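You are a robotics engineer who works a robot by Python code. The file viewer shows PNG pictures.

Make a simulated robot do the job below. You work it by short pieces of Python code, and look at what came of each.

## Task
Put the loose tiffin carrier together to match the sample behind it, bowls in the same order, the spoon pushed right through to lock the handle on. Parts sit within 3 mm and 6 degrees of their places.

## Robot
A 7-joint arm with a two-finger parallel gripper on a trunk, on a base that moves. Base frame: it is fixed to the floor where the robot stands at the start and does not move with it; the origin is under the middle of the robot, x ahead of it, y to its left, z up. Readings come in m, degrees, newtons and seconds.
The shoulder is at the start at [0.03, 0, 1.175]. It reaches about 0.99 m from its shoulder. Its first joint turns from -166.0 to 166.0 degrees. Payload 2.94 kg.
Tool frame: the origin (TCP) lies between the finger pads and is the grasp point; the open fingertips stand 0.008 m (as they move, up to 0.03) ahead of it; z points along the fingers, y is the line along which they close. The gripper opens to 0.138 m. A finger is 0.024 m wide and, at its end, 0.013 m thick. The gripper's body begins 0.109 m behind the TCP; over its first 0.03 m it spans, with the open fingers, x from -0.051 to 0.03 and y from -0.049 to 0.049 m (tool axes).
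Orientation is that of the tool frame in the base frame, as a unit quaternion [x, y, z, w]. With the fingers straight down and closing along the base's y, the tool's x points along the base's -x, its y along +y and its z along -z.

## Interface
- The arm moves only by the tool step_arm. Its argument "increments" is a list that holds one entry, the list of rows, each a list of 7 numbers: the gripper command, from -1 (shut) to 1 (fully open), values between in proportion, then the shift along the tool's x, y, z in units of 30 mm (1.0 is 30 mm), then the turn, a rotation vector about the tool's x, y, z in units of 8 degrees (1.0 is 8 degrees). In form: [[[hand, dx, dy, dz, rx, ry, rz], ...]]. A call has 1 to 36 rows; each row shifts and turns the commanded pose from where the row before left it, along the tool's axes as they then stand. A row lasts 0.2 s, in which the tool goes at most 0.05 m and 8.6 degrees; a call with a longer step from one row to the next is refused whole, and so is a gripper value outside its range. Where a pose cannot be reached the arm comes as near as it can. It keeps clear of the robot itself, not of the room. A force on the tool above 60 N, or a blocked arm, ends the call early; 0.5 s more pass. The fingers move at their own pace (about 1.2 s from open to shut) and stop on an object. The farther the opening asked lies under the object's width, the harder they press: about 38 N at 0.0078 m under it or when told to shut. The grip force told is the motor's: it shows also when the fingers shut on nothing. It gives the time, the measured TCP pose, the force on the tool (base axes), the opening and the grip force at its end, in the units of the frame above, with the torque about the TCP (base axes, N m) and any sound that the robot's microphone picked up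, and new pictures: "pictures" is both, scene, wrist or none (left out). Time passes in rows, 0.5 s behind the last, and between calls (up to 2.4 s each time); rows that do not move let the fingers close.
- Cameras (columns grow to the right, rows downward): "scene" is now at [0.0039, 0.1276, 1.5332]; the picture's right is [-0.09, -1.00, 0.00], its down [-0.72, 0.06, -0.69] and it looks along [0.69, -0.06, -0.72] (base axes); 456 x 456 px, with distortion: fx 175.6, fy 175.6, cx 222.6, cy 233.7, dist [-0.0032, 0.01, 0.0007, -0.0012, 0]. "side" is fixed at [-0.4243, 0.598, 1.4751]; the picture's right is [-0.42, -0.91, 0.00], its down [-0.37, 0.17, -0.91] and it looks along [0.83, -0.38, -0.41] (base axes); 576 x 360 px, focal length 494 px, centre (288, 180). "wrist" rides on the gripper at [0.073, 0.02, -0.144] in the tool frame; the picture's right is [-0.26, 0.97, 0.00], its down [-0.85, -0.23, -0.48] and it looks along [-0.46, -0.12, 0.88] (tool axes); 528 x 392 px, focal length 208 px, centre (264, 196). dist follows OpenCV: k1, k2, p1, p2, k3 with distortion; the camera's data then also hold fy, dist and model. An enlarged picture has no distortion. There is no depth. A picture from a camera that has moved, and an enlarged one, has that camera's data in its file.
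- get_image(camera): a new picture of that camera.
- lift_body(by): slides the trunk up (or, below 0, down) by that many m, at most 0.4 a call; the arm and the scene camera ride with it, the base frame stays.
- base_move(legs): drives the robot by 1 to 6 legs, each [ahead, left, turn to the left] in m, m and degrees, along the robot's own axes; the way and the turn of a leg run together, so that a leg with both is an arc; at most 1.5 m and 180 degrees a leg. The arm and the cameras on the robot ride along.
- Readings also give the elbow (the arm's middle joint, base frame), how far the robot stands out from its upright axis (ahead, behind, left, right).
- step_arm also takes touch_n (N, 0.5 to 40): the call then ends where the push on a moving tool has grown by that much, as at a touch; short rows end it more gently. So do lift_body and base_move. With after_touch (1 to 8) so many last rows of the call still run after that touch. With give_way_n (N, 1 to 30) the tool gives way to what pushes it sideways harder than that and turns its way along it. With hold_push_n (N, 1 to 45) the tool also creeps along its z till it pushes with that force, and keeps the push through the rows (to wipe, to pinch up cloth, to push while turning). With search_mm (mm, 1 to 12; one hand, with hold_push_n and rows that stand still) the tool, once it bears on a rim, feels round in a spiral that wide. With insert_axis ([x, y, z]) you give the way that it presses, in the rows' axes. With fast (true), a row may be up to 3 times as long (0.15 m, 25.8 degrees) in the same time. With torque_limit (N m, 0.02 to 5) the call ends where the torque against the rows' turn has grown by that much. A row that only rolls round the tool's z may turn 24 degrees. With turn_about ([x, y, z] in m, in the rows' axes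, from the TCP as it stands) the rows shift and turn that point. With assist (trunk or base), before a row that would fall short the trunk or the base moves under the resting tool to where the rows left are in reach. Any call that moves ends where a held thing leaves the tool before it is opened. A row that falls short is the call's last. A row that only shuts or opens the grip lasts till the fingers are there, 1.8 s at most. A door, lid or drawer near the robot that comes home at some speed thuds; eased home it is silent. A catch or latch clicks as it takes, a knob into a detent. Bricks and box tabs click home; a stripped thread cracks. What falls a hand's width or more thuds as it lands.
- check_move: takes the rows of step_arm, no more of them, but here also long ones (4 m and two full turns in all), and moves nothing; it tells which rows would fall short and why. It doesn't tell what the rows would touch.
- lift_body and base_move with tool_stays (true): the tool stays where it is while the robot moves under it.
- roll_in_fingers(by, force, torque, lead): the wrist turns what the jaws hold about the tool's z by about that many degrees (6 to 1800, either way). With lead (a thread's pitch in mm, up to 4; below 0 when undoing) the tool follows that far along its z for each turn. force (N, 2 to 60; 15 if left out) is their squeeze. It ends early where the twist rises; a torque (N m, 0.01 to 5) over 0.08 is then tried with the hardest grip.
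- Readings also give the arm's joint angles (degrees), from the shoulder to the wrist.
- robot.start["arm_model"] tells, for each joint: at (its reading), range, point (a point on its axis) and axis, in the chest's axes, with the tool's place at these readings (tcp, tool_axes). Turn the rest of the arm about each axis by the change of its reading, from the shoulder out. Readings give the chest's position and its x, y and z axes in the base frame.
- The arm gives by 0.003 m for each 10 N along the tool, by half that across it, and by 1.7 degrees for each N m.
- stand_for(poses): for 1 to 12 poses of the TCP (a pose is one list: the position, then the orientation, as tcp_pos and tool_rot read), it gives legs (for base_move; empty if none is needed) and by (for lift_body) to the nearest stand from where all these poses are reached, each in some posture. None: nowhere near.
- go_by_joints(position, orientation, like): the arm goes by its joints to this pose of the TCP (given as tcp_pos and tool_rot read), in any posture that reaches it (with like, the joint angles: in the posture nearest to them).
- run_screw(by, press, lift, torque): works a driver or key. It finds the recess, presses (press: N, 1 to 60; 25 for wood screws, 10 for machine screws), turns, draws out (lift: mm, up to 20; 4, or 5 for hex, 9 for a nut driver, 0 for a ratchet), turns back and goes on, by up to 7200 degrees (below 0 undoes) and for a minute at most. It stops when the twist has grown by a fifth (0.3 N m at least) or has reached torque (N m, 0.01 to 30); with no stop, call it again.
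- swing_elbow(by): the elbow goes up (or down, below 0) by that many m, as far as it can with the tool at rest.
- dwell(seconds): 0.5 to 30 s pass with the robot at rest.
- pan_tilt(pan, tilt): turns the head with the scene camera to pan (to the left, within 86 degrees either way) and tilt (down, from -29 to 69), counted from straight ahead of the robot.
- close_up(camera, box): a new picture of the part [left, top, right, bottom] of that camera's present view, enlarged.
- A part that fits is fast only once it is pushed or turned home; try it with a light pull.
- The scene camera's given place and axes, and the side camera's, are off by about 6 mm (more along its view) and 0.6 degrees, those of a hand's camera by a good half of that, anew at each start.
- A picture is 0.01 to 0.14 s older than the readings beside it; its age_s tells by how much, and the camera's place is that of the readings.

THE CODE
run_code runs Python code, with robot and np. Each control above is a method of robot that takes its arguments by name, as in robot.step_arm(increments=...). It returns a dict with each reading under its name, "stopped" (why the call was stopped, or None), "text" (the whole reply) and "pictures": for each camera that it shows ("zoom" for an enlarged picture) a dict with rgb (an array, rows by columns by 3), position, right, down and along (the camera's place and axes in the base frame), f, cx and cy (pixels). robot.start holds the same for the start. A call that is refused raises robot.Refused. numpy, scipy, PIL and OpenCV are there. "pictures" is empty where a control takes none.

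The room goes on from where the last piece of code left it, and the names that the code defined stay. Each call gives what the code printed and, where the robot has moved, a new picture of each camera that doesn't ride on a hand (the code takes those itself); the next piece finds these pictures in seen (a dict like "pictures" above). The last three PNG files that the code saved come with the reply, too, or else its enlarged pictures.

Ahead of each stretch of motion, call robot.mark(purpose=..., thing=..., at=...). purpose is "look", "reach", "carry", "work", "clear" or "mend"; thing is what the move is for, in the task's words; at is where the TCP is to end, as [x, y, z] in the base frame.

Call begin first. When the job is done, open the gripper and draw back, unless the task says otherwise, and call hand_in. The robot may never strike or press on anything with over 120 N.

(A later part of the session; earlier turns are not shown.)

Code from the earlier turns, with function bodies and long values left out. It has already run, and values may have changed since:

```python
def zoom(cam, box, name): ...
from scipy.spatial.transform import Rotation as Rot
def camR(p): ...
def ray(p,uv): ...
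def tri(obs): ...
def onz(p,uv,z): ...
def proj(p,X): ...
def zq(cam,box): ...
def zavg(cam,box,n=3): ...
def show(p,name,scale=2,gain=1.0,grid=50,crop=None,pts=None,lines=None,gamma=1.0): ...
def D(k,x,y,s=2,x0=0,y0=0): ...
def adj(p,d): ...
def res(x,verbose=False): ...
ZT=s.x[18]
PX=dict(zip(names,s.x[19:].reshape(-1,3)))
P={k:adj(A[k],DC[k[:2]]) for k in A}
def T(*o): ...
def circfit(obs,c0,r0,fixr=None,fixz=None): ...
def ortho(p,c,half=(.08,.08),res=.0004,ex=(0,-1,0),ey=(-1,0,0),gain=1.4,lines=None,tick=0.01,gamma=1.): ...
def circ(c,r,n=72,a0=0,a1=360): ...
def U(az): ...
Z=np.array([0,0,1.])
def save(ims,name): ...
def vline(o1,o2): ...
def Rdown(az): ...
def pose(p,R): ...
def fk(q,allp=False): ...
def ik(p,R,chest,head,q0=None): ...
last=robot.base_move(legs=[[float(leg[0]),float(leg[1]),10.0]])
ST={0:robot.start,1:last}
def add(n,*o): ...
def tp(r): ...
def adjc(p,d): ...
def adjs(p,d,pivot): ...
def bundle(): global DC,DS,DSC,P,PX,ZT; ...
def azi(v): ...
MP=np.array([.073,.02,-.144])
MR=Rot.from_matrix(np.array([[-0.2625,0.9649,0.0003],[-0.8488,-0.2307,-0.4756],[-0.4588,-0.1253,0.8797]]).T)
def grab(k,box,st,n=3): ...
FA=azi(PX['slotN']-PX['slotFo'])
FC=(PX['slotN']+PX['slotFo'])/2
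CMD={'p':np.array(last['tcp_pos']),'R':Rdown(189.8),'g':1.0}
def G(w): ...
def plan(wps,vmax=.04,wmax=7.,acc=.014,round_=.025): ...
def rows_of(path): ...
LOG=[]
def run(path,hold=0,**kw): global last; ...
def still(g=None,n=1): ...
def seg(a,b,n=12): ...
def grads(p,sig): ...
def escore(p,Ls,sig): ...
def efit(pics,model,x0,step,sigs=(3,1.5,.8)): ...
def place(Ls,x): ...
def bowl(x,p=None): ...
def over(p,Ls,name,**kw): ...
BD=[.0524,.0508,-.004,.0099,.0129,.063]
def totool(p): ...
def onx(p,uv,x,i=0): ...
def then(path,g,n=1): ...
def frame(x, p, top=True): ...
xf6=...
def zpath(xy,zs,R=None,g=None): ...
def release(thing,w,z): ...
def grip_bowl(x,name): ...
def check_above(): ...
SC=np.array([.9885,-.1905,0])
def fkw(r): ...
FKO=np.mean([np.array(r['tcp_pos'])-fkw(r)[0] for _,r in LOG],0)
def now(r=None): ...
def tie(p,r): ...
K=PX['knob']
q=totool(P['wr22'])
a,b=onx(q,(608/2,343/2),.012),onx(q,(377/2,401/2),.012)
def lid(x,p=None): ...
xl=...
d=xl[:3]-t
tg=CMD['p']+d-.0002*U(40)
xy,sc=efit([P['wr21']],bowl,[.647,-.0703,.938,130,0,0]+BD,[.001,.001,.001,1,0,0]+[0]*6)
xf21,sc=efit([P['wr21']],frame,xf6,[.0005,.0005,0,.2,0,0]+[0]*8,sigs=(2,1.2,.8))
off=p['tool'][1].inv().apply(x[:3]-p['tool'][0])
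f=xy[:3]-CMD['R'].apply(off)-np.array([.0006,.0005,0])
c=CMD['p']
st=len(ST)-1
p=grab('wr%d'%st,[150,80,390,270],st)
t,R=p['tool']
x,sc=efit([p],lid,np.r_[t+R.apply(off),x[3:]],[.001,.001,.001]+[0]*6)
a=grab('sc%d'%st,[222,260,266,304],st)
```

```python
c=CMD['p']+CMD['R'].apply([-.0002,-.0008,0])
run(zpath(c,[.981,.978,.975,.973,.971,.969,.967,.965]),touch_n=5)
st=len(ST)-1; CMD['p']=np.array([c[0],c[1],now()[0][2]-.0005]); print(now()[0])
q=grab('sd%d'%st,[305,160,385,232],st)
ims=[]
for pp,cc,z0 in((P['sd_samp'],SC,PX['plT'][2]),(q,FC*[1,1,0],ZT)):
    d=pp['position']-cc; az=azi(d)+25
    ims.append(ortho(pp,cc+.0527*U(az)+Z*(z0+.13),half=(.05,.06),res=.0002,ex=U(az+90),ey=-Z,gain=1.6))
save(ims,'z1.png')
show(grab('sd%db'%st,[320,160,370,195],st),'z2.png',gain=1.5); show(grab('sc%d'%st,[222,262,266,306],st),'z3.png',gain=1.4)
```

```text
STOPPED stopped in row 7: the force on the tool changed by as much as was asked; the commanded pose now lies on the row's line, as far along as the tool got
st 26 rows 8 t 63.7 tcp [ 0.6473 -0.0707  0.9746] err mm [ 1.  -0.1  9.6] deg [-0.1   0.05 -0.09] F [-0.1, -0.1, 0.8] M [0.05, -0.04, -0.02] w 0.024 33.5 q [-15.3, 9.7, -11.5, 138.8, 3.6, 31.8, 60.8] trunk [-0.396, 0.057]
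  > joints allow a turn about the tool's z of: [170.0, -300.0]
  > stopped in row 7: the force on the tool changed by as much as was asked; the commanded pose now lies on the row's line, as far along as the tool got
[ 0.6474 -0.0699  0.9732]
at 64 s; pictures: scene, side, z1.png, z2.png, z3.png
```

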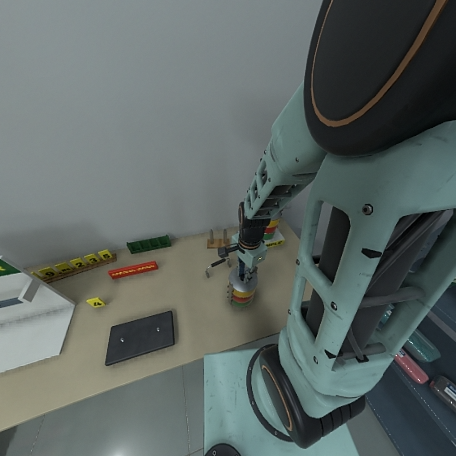

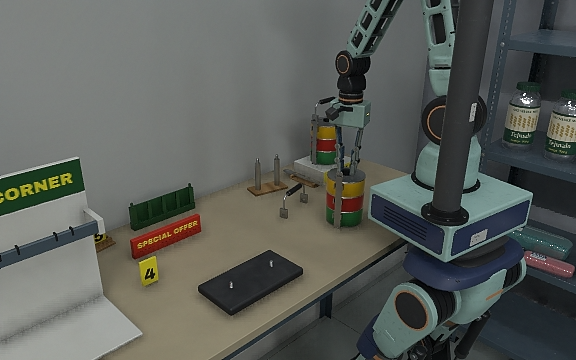

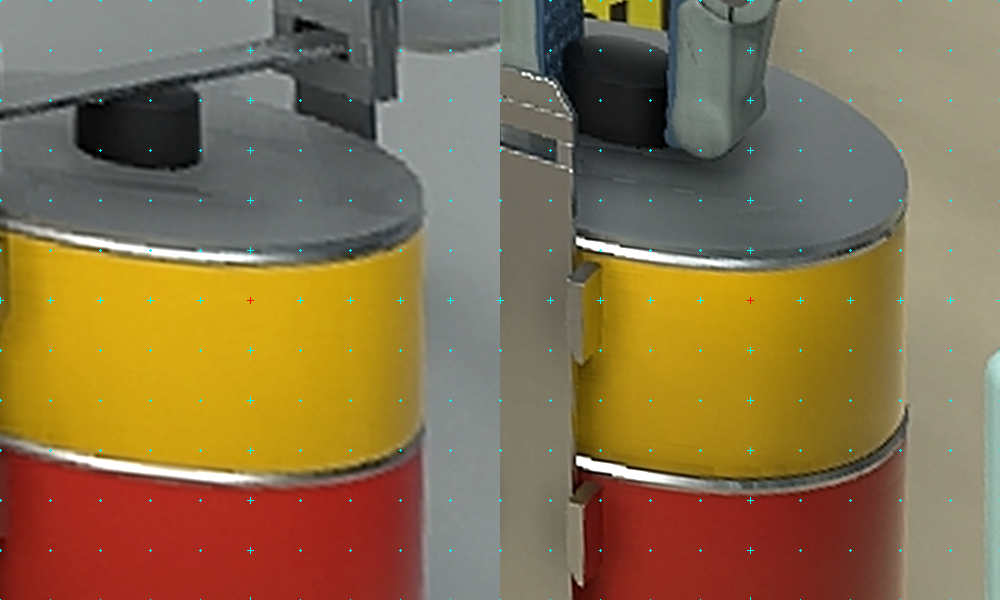

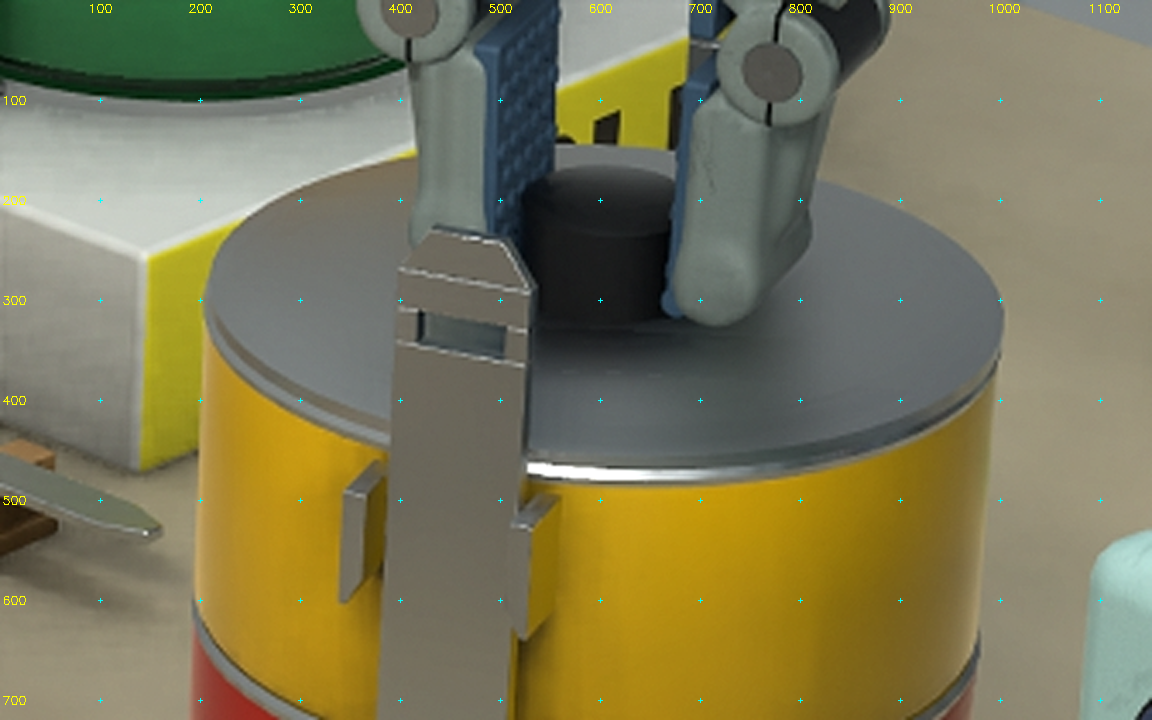

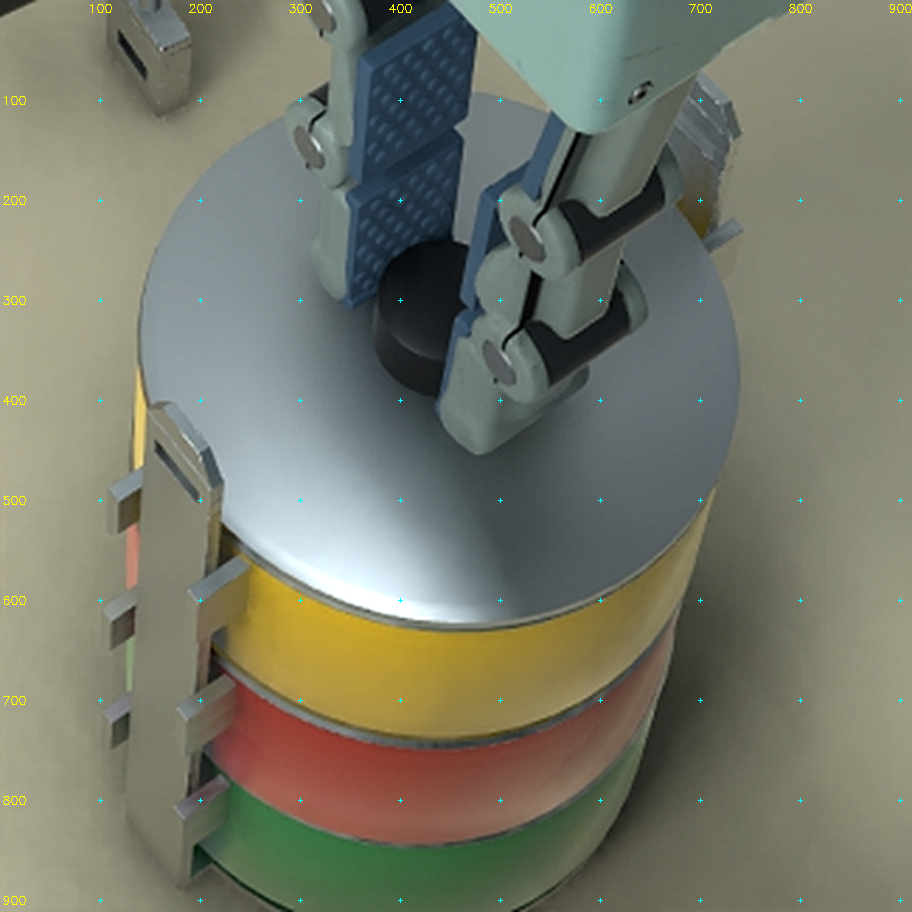

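```python
def local_cam(x,p):
    R=Rot.from_euler('z',x[3],degrees=True)*Rot.from_euler('xy',x[4:6],degrees=True); return R.inv().apply(p['position']-x[:3])
def boxedges(lo,hi,cx,dens=900):
    Ls=[]; B=[lo,hi]
    vis=lambda ax,s:(cx[ax]>hi[ax]) if s else (cx[ax]<lo[ax])
    for ax in range(3):
        i,j=[k for k in range(3) if k!=ax]
        for si in(0,1):
            for sj in(0,1):
                if vis(i,si) or vis(j,sj):
                    a=np.zeros(3); a[i]=B[si][i]; a[j]=B[sj][j]; b=a.copy(); a[ax]=lo[ax]; b[ax]=hi[ax]
                    Ls.append(seg(a,b,max(3,int((hi[ax]-lo[ax])*dens))))
    return Ls
def cylsil(a,b,r,cx,n=20):
    a=np.array(a,float);b=np.array(b,float); t=(b-a)/np.linalg.norm(b-a); v=cx-a; v-=t*(v@t); d=np.linalg.norm(v); v/=d; nrm=np.cross(t,v)
    return [seg(a+o,b+o,n) for o in(r*(v*r/d+s*nrm*np.sqrt(1-(r/d)**2)) for s in(1,-1))]
def handle(x,p,grip=True):
    xc,tx,wy,h,hz,hw,hh,gz,gr=x[6:15]; cx=local_cam(x,p); Ls=[]
    for s in(1,-1):
        Ls+=boxedges([s*xc-tx,-wy,0],[s*xc+tx,wy,h],cx)
        if abs(cx[0]-s*xc)>tx+.03:
            xf=s*xc+tx*np.sign(cx[0]-s*xc)
            for y in(1,-1): Ls+=[seg([xf,y*hw,hz-hh],[xf,y*hw,hz+hh],6),seg([xf,-hw,hz+y*hh],[xf,hw,hz+y*hh],12)]
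    if grip: Ls+=cylsil([-.031,0,gz],[.031,0,gz],gr,cx,40)
    return place(Ls,x)
a=grab('sc_h',[195,248,238,291],26); b=grab('sd_h',[265,178,325,222],26)
hN=T(D('wr1_frame',712,524),D('sc1_frame',153,638,2.5),D('sd_spoon',456,580)); hF=T(D('wr1_frame',404,737),D('sc1_frame',434,508,2.5),D('sd_spoon',673,420)); print(hN,hF)
hc=(hN[0]+hF[0])/2; ha=azi(hN[0]-hF[0]); print(hc,ha,np.linalg.norm(hN[0]-hF[0]))
HDIM=[.0585,.005,.0128,hc[2]-ZT,.010,.006,.003,.066,.008]
xh,sc=efit([a,b,P['wr1_frame'],P['wr_frame'],P['sc1_frame']],handle,[hc[0],hc[1],ZT,ha,0,0]+HDIM,[.0004]*3+[.3,0,0]+[.0003]*9,sigs=(1.5,1.,.8)); print(xh,sc)
over(a,handle(xh,a),'z1.png',gain=1.4); over(b,handle(xh,b),'z2.png',gain=1.4); over(P['wr1_frame'],handle(xh,P['wr1_frame']),'z3.png',scale=4,crop=[150,220,410,392])
```

```text
(array([0.7265, 0.0831, 0.829 ]), [0.6, 0.2, 0.5]) (array([ 0.7916, -0.0132,  0.8289]), [1.4, 1.1, 0.3])
[0.759  0.0349 0.8289] 124.02633160633313 0.11623001067380453
[  0.7587   0.0347   0.8007 123.8731   0.       0.       0.0579   0.0042   0.0119   0.0275   0.0104   0.0063   0.0027   0.0658   0.0078] 1.211582954752234
at 64 s; pictures: z1.png, z2.png, z3.png
```

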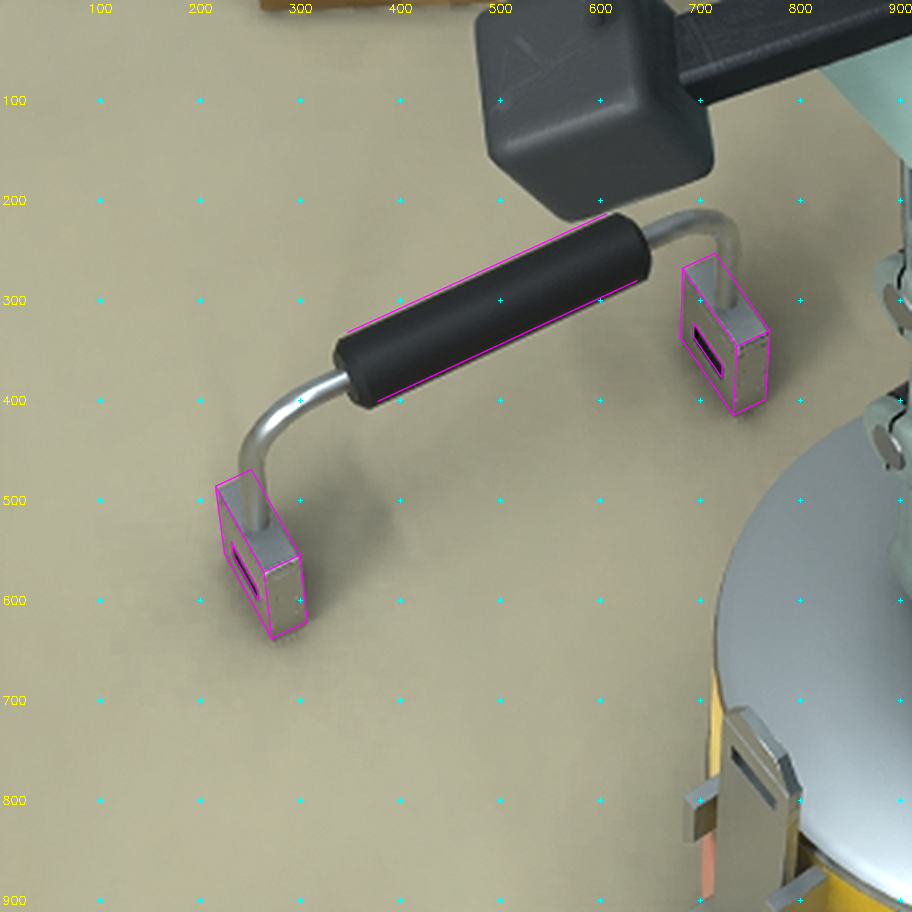

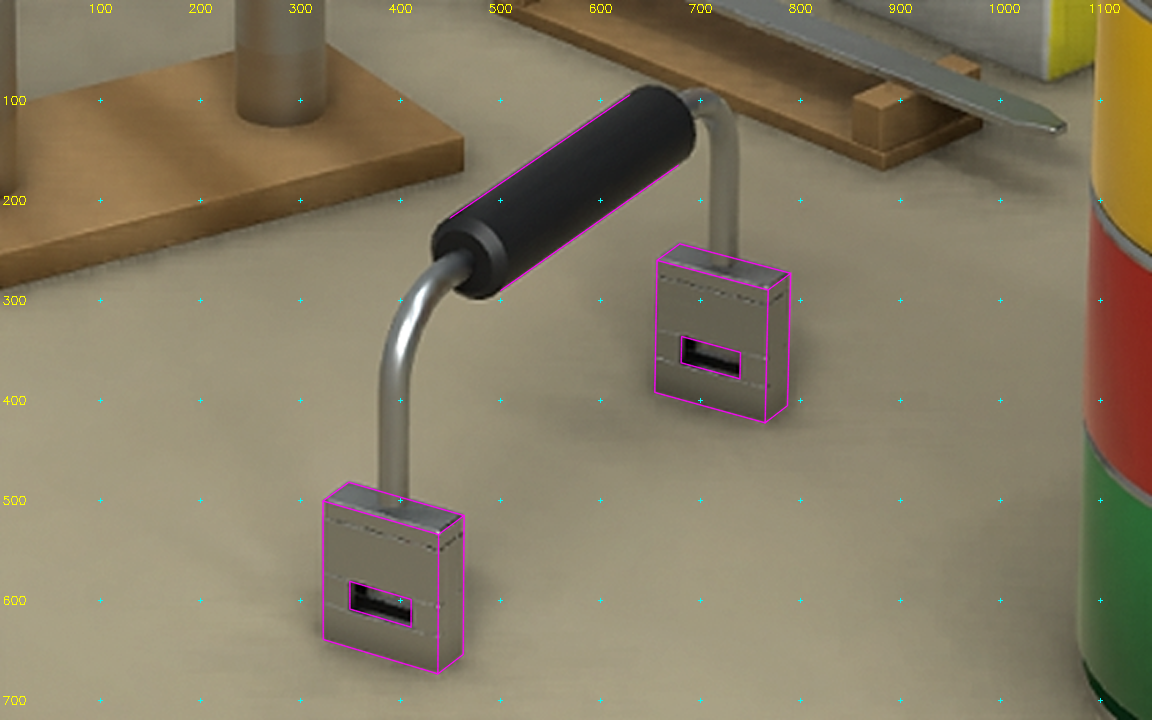

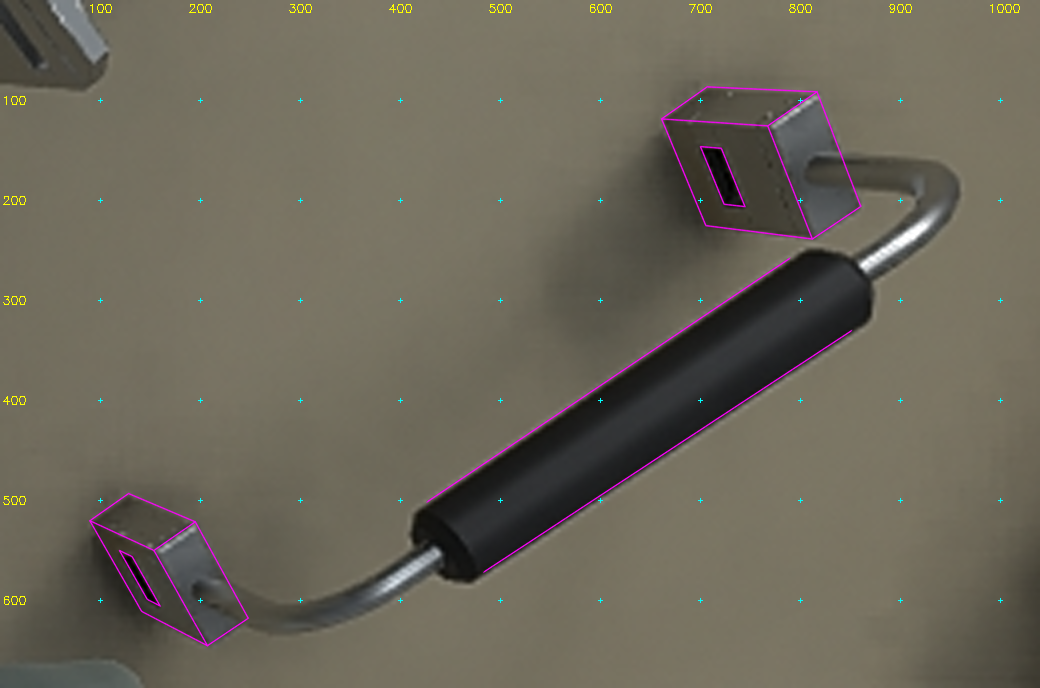

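```python
HDIM=list(xh[6:15])
release('lid',.040,.998)
p=grab('wr27',[150,70,390,270],len(ST)-1)
robot.mark(purpose='reach',thing='handle',at=[float(xh[0]),float(xh[1]),.880])
c=CMD['p']; h=xh[:3]-[.0006,.0005,0]
run(plan([([.71,-.011,1.0],Rdown(126),None),([h[0],h[1],.96],Rdown(xh[3]),None),([h[0],h[1],.912],None,None)],round_=.014,acc=.009))
st=len(ST)-1
p=grab('wr%d'%st,[150,70,390,270],st); t,R=p['tool']
x,sc=efit([p],handle,xh,[.0007,.0007,0,.3,0,0]+[0]*9); print(x[:6],sc,R.inv().apply(x[:3]-t),azi(R.apply([1,0,0])))
over(p,handle(x,p),'z1.png',gain=1.2)
over(P['wr27'],frame(xf21,P['wr27']),'z2.png',gain=1.2)
```

```text
st 27 rows 4 t 65.1 tcp [ 0.6467 -0.0707  0.9987] err mm [ 0.4 -0.1  0.7] deg [-0.1   0.05 -0.09] F [-0.6, -0.3, 0.0] M [-0.01, 0.03, -0.01] w 0.0398 0.1 q [-15.8, 5.7, -11.9, 137.8, 1.9, 36.7, 62.4] trunk [-0.396, 0.057]
  > joints allow a turn about the tool's z of: [110.0, -240.0]
st 28 rows 10 t 67.6 tcp [0.758  0.0344 0.9142] err mm [-0.1  0.2  2.2] deg [-0.11 -0.2   0.18] F [-0.7, -0.9, 0.2] M [-0.03, 0.02, 0.0] w 0.0398 0.1 q [-20.4, 33.1, -7.6, 113.9, 7.3, 33.3, 73.6] trunk [-0.396, 0.057]
  > joints allow a turn about the tool's z of: [140.0, -300.0]
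[  0.7603   0.0358   0.8007 124.1832   0.       0.    ] 1.2536677761365518 [-0.0002  0.002   0.1126] 124.06275138066772
at 68 s; pictures: scene, side, z1.png, z2.png
```

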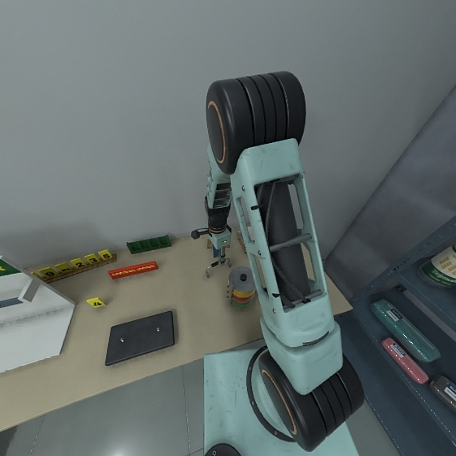

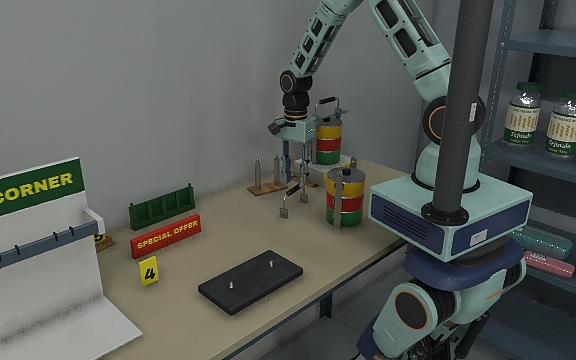

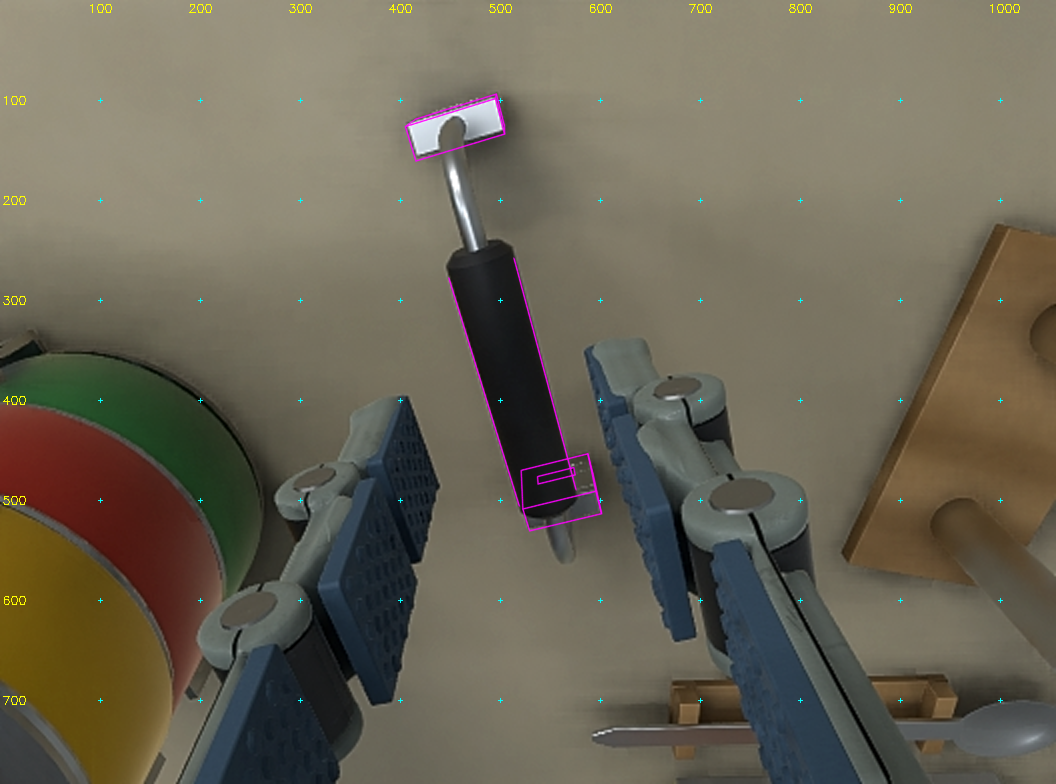

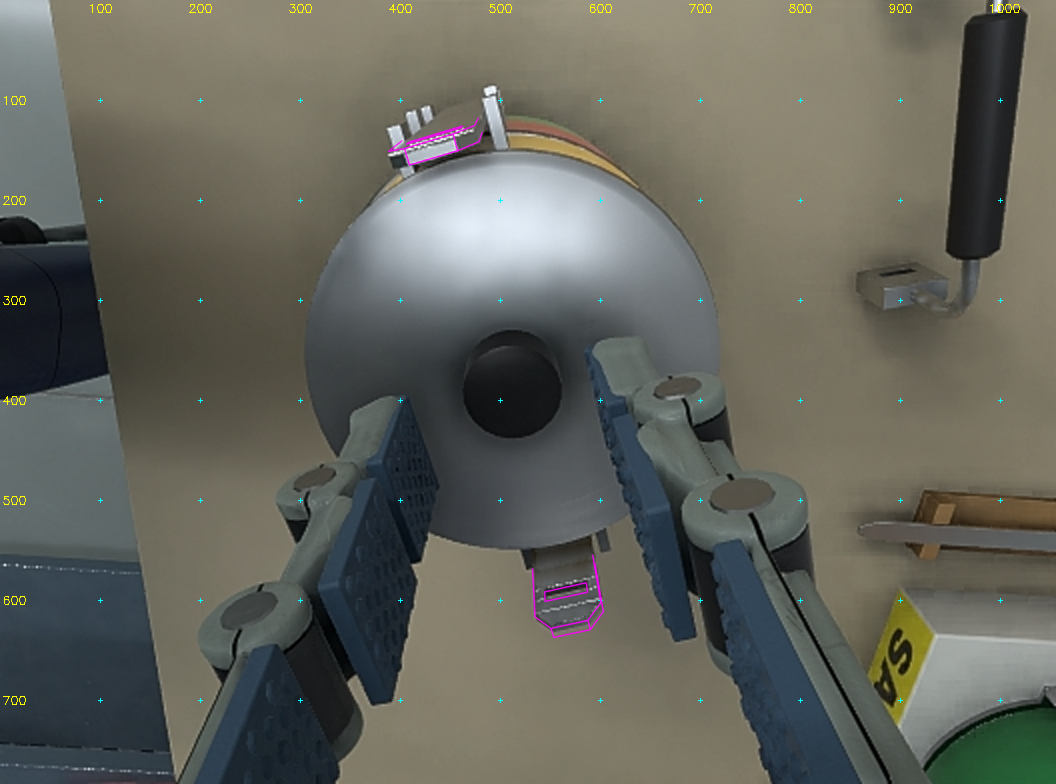

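```python
grab('wr28s',[275,195,425,300],28)
tg=CMD['p']+(x[:3]-t)-.0004*U(34); tg[2]=.879
run(plan([(tg,None,G(.030))],acc=.007))
st=len(ST)-1
p=grab('wr%d'%st,[150,70,390,270],st); t,R=p['tool']
x,sc=efit([p],handle,x,[.0007,.0007,0,.3,0,0]+[0]*9); print(x[:6],sc,R.inv().apply(x[:3]+.066*Z-t),azi(R.apply([1,0,0])))
over(p,handle(x,p),'z1.png',gain=1.2)
```

```text
st 29 rows 4 t 68.8 tcp [0.7604 0.035  0.8778] err mm [ 0.4  0.2 -1.2] deg [-0.05 -0.1   0.08] F [0.5, 0.1, -0.4] M [0.02, -0.02, 0.01] w 0.0316 0.0 q [-19.7, 38.0, -6.9, 113.0, 8.2, 29.4, 72.9] trunk [-0.396, 0.057]
  > joints allow a turn about the tool's z of: [140.0, -300.0]
[  0.7602   0.0354   0.8007 124.1438   0.       0.    ] 1.152982728265673 [ 0.0007 -0.001   0.0113] 124.02340465212963
at 69 s; pictures: scene, side, z1.png
```

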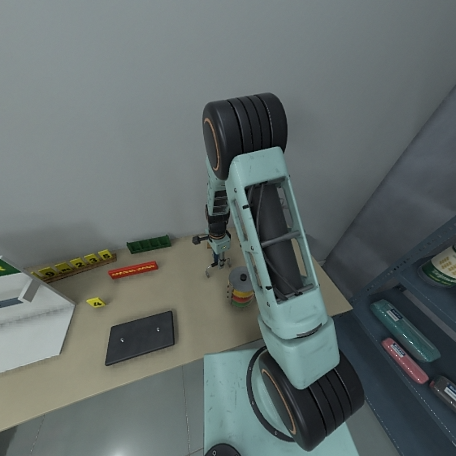

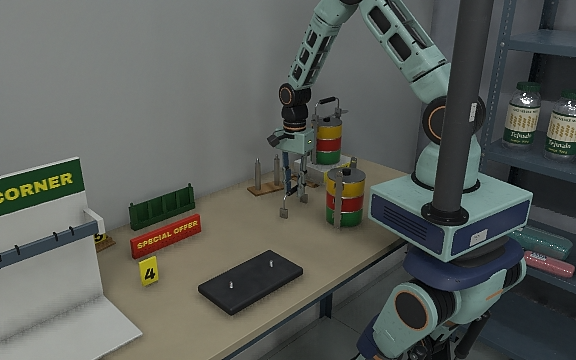

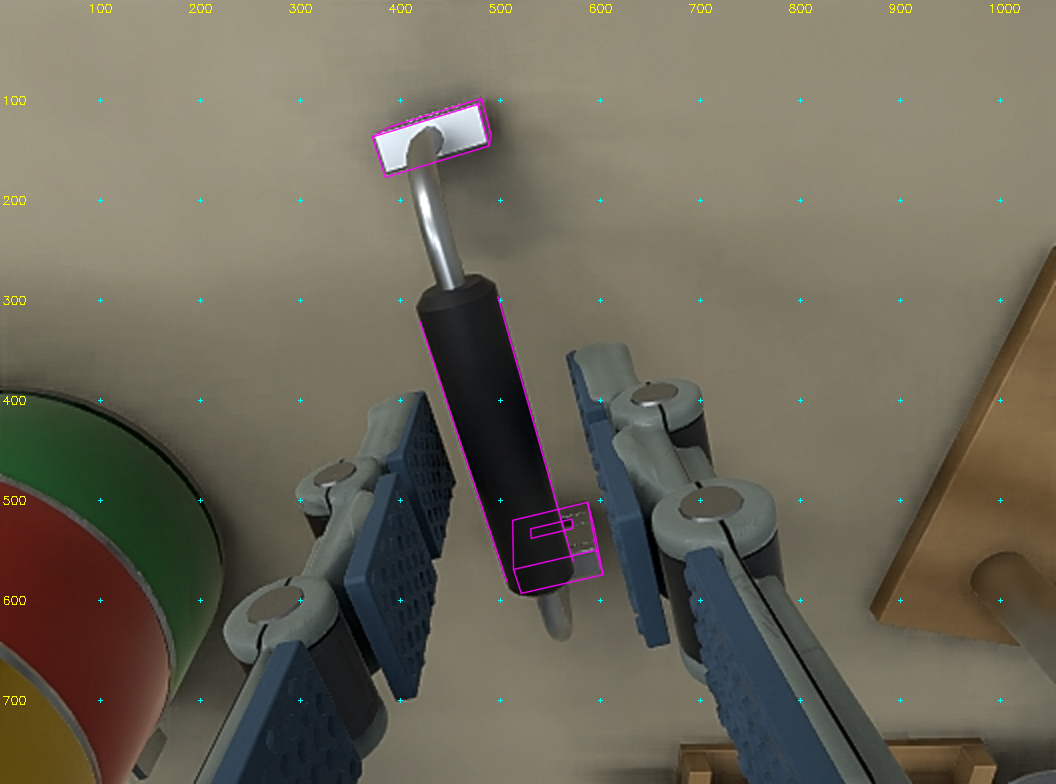

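```python
tg=CMD['p']+CMD['R'].apply([.0003,-.001,0])
run([(tg,CMD['R'],G(.024)),(tg,CMD['R'],-1.0)])
st=len(ST)-1
p=grab('wr%d'%st,[190,85,330,240],st); t,R=p['tool']
x,sc=efit([p],handle,x,[.0005,.0005,.0005,.3,.5,.3]+[0]*9,sigs=(2,1.2,.8)); print(x[:6],sc,R.inv().apply(x[:3]-t),azi(R.apply([1,0,0])))
over(p,handle(x,p),'z1.png',gain=1.2)
a=grab('sc%d'%st,[195,248,238,291],st); b=grab('sd%d'%st,[265,178,325,222],st)
x2,sc=efit([a,b],handle,xh,[.0004]*3+[.3,.3,.3]+[0]*9,sigs=(1.5,.8)); print(x2[:6],sc)
x3,sc=efit([P['sc_h'],P['sd_h']],handle,xh,[.0004]*3+[.3,.3,.3]+[0]*9,sigs=(1.5,.8)); print('before',x3[:6],sc)
over(b,handle(x2,b),'z2.png',gain=1.4)
```

```text
st 30 rows 2 t 69.5 tcp [0.7605 0.0344 0.879 ] err mm [ 1.5 -0.1  0. ] deg [-0.05 -0.1   0.08] F [-0.2, -0.6, -0.8] M [0.01, 0.0, 0.01] w 0.0153 36.7 q [-19.7, 37.7, -6.9, 113.3, 8.2, 29.4, 72.9] trunk [-0.396, 0.057]
  > joints allow a turn about the tool's z of: [140.0, -300.0]
[  0.7589   0.0329   0.8004 123.0192   1.9954   2.3302] 1.2099871339703376 [-0.0006 -0.0024  0.0789] 123.99023017574146
[  0.7581   0.0349   0.801  123.9639   0.2461   0.0602] 0.9326018498675175
before [  0.7583   0.0349   0.801  123.9558  -0.288   -0.0066] 1.1246078458183228
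at 70 s; pictures: scene, side, z1.png, z2.png
```

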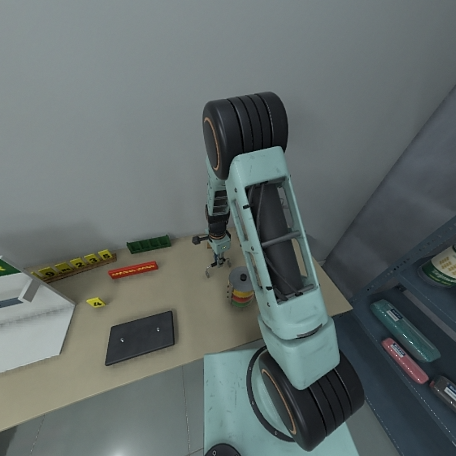

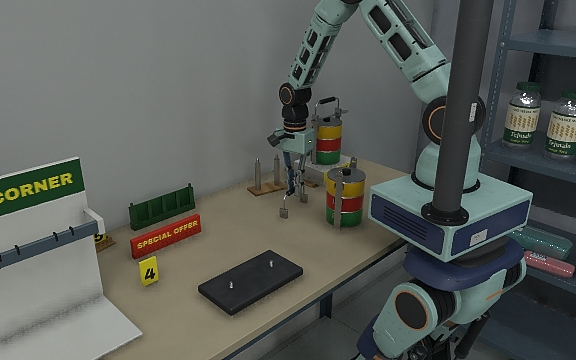

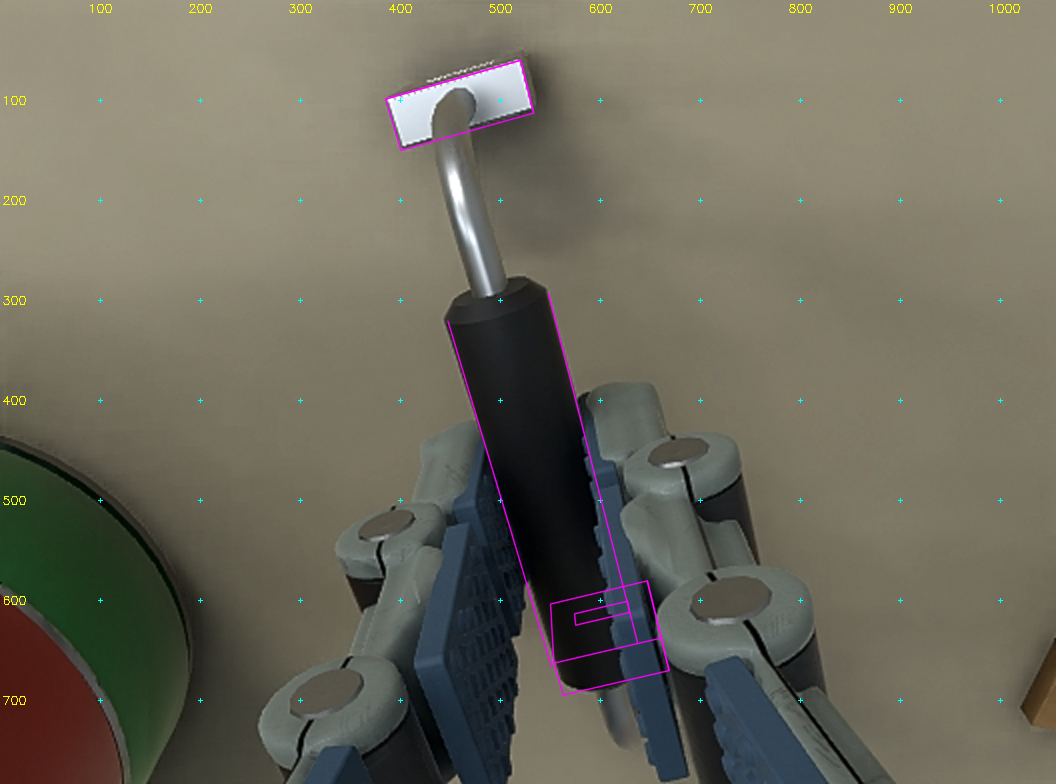

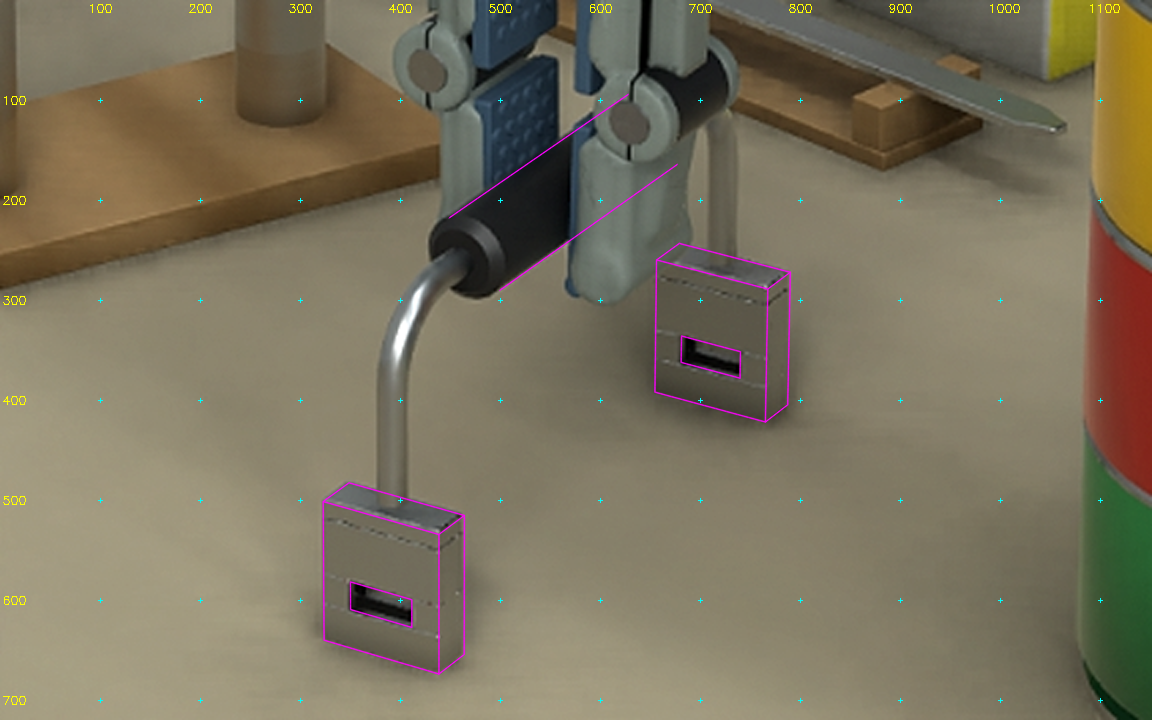

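```python
p=P['wr30']; t,R=p['tool']
x,sc=efit([p],handle,np.r_[.7602,.0354,.8007,124.1,.3,0,HDIM],[.0005,.0005,0,0,0,0]+[0]*9,sigs=(1.5,.8)); hoff=R.inv().apply(x[:3]-t); print(hoff)
f=xf21[:3]-Rdown(129.9).apply(hoff)-[.0005,.0005,0]
robot.mark(purpose='carry',thing='handle',at=[float(f[0]),float(f[1]),1.026])
c=CMD['p']
run(plan([([c[0],c[1],.96],None,None),([.715,-.007,1.075],Rdown(127),None),([f[0],f[1],1.08],Rdown(129.85),None),([f[0],f[1],1.058],None,None)],round_=.014,acc=.009))
def handle_check():
    st=len(ST)-1
    p=grab('wr%d'%st,[205,65,303,138],st); t,R=p['tool']
    a=grab('sc%d'%st,[220,248,268,296],st); b=grab('sd%d'%st,[315,132,375,184],st)
    x0=np.r_[t+R.apply(hoff)-[.001,.0007,0],130,0,0,HDIM]
    xh2,sc=efit([a,b],handle,x0,[.0006]*3+[.3,.3,.3]+[0]*9,sigs=(2.5,1.5,.8)); print('handle ext',xh2[:6],sc)
    return p,a,b,xh2
p,a,b,xh2=handle_check()
xf2,sc=efit([a,b],frame,xf6,[.0003]*3+[.2,0,0]+[0]*8,sigs=(1.5,.8)); print('frame ext',xf2[:4],sc, Rdown(130).inv().apply(xf2[:3]-xh2[:3]))
over(a,handle(xh2,a)+frame(xf2,a),'z1.png',gain=1.4); over(b,handle(xh2,b)+frame(xf2,b),'z2.png',gain=1.4)
t,R=p['tool']; over(p,handle(np.r_[t+R.apply(hoff),130,0,0,HDIM],p)+frame(xf21,p),'z3.png',gain=1.1)
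```

```text
[ 0.0002 -0.0002  0.0786]
st 31 rows 13 t 73.0 tcp [ 0.6478 -0.0706  1.0589] err mm [ 0.9 -0.3  0.9] deg [-0.21  0.1  -0.26] F [-0.4, 0.1, -0.4] M [-0.01, 0.02, 0.02] w 0.0153 37.9 q [-32.6, -2.2, -27.6, 133.3, -1.6, 48.8, 66.3] trunk [-0.396, 0.057]
  > joints allow a turn about the tool's z of: [100.0, -240.0]
handle ext [  0.6458  -0.0703   0.9798 129.5269   0.5351  -0.2714] 1.1709026749357632
frame ext [  0.6463  -0.0706   0.9585 130.2944] 0.9709106328850534 [-0.0005  0.0002  0.0212]
at 73 s; pictures: scene, side, z1.png, z2.png, z3.png
```

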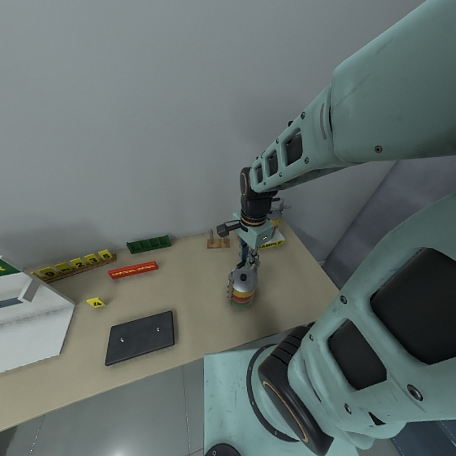

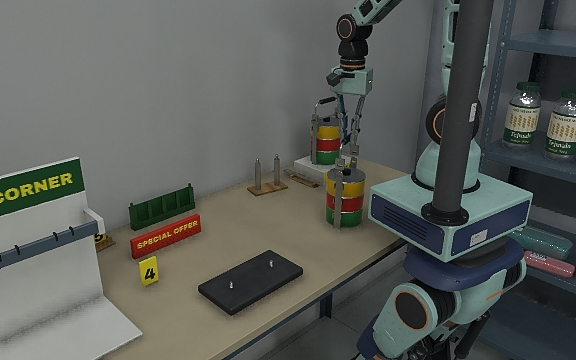

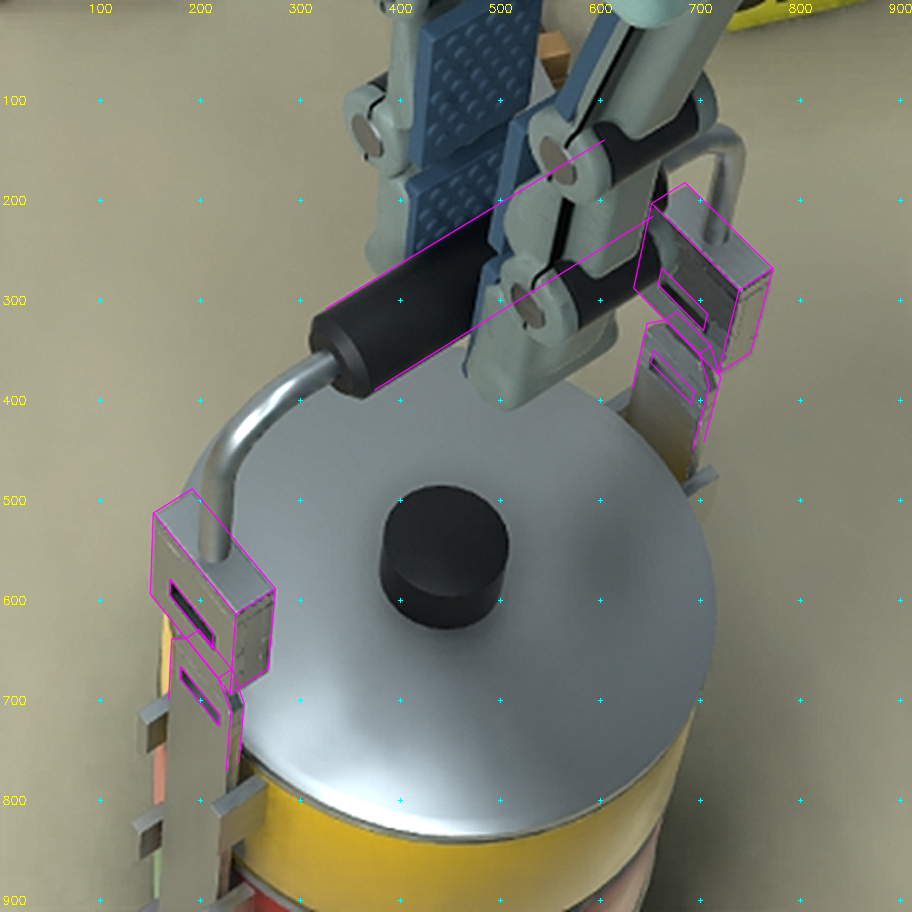

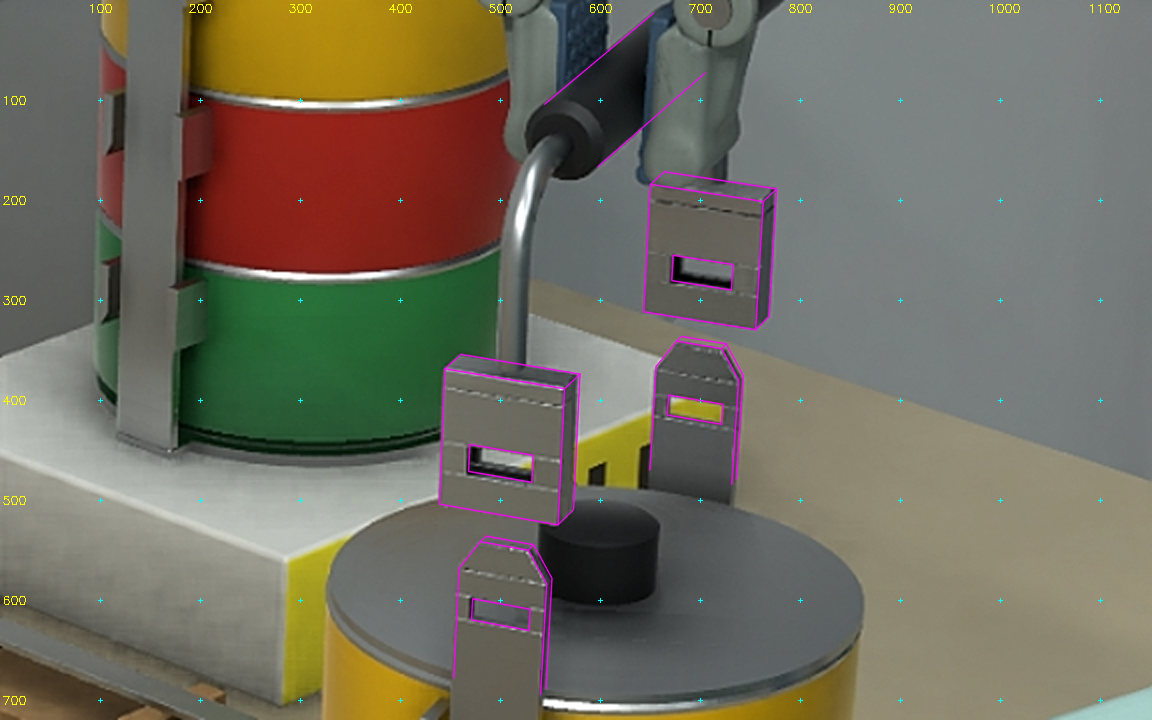

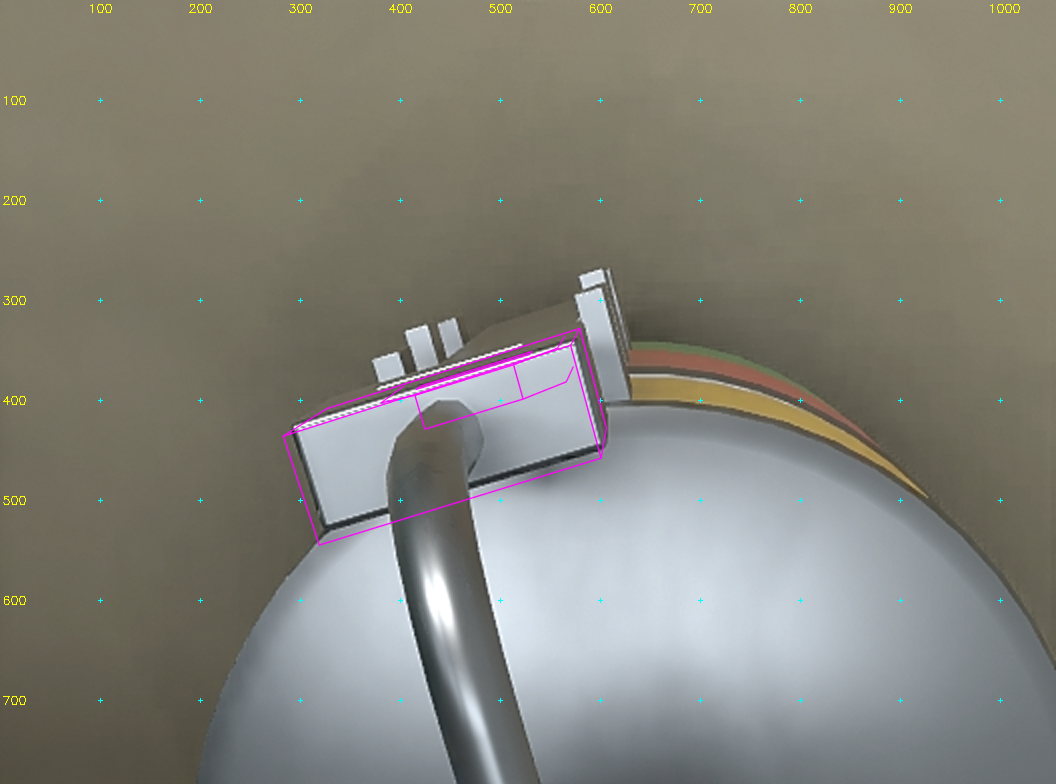

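```python
c=CMD['p']+CMD['R'].apply([-.0004,.0002,0]); R=Rdown(130.25)
run(zpath(c,[1.055,1.052,1.049,1.046,1.042,1.038,1.034,1.031,1.028,1.026,1.024,1.022,1.020],R=R),touch_n=5)
st=len(ST)-1; CMD['p']=np.array([c[0],c[1],now()[0][2]-.0005]); print(now()[0])
p,a,b,xh2=handle_check(); print(Rdown(130).inv().apply(xf2[:3]-xh2[:3]))
show(a,'z1.png',gain=1.4); show(grab('sd%db'%st,[325,148,367,184],st),'z2.png',gain=1.5)
```

```text
STOPPED stopped in row 12: the force on the tool changed by as much as was asked; the commanded pose now lies on the row's line, as far along as the tool got
st 32 rows 13 t 75.9 tcp [ 0.6478 -0.0705  1.0277] err mm [ 0.5 -0.   7.7] deg [-0.36  0.04 -0.2 ] F [0.0, -0.4, 1.3] M [-0.06, -0.03, 0.0] w 0.0153 37.9 q [-31.8, 2.1, -27.7, 135.6, 1.1, 42.6, 63.2] trunk [-0.396, 0.058]
  > joints allow a turn about the tool's z of: [110.0, -230.0]
  > stopped in row 12: the force on the tool changed by as much as was asked; the commanded pose now lies on the row's line, as far along as the tool got
[ 0.6487 -0.0698  1.0273]
handle ext [  0.6466  -0.0703   0.9481 130.0143   0.5562   0.0022] 1.0874804567800427
[-0.0001 -0.0004 -0.0104]
at 76 s; pictures: scene, side, z1.png, z2.png
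```

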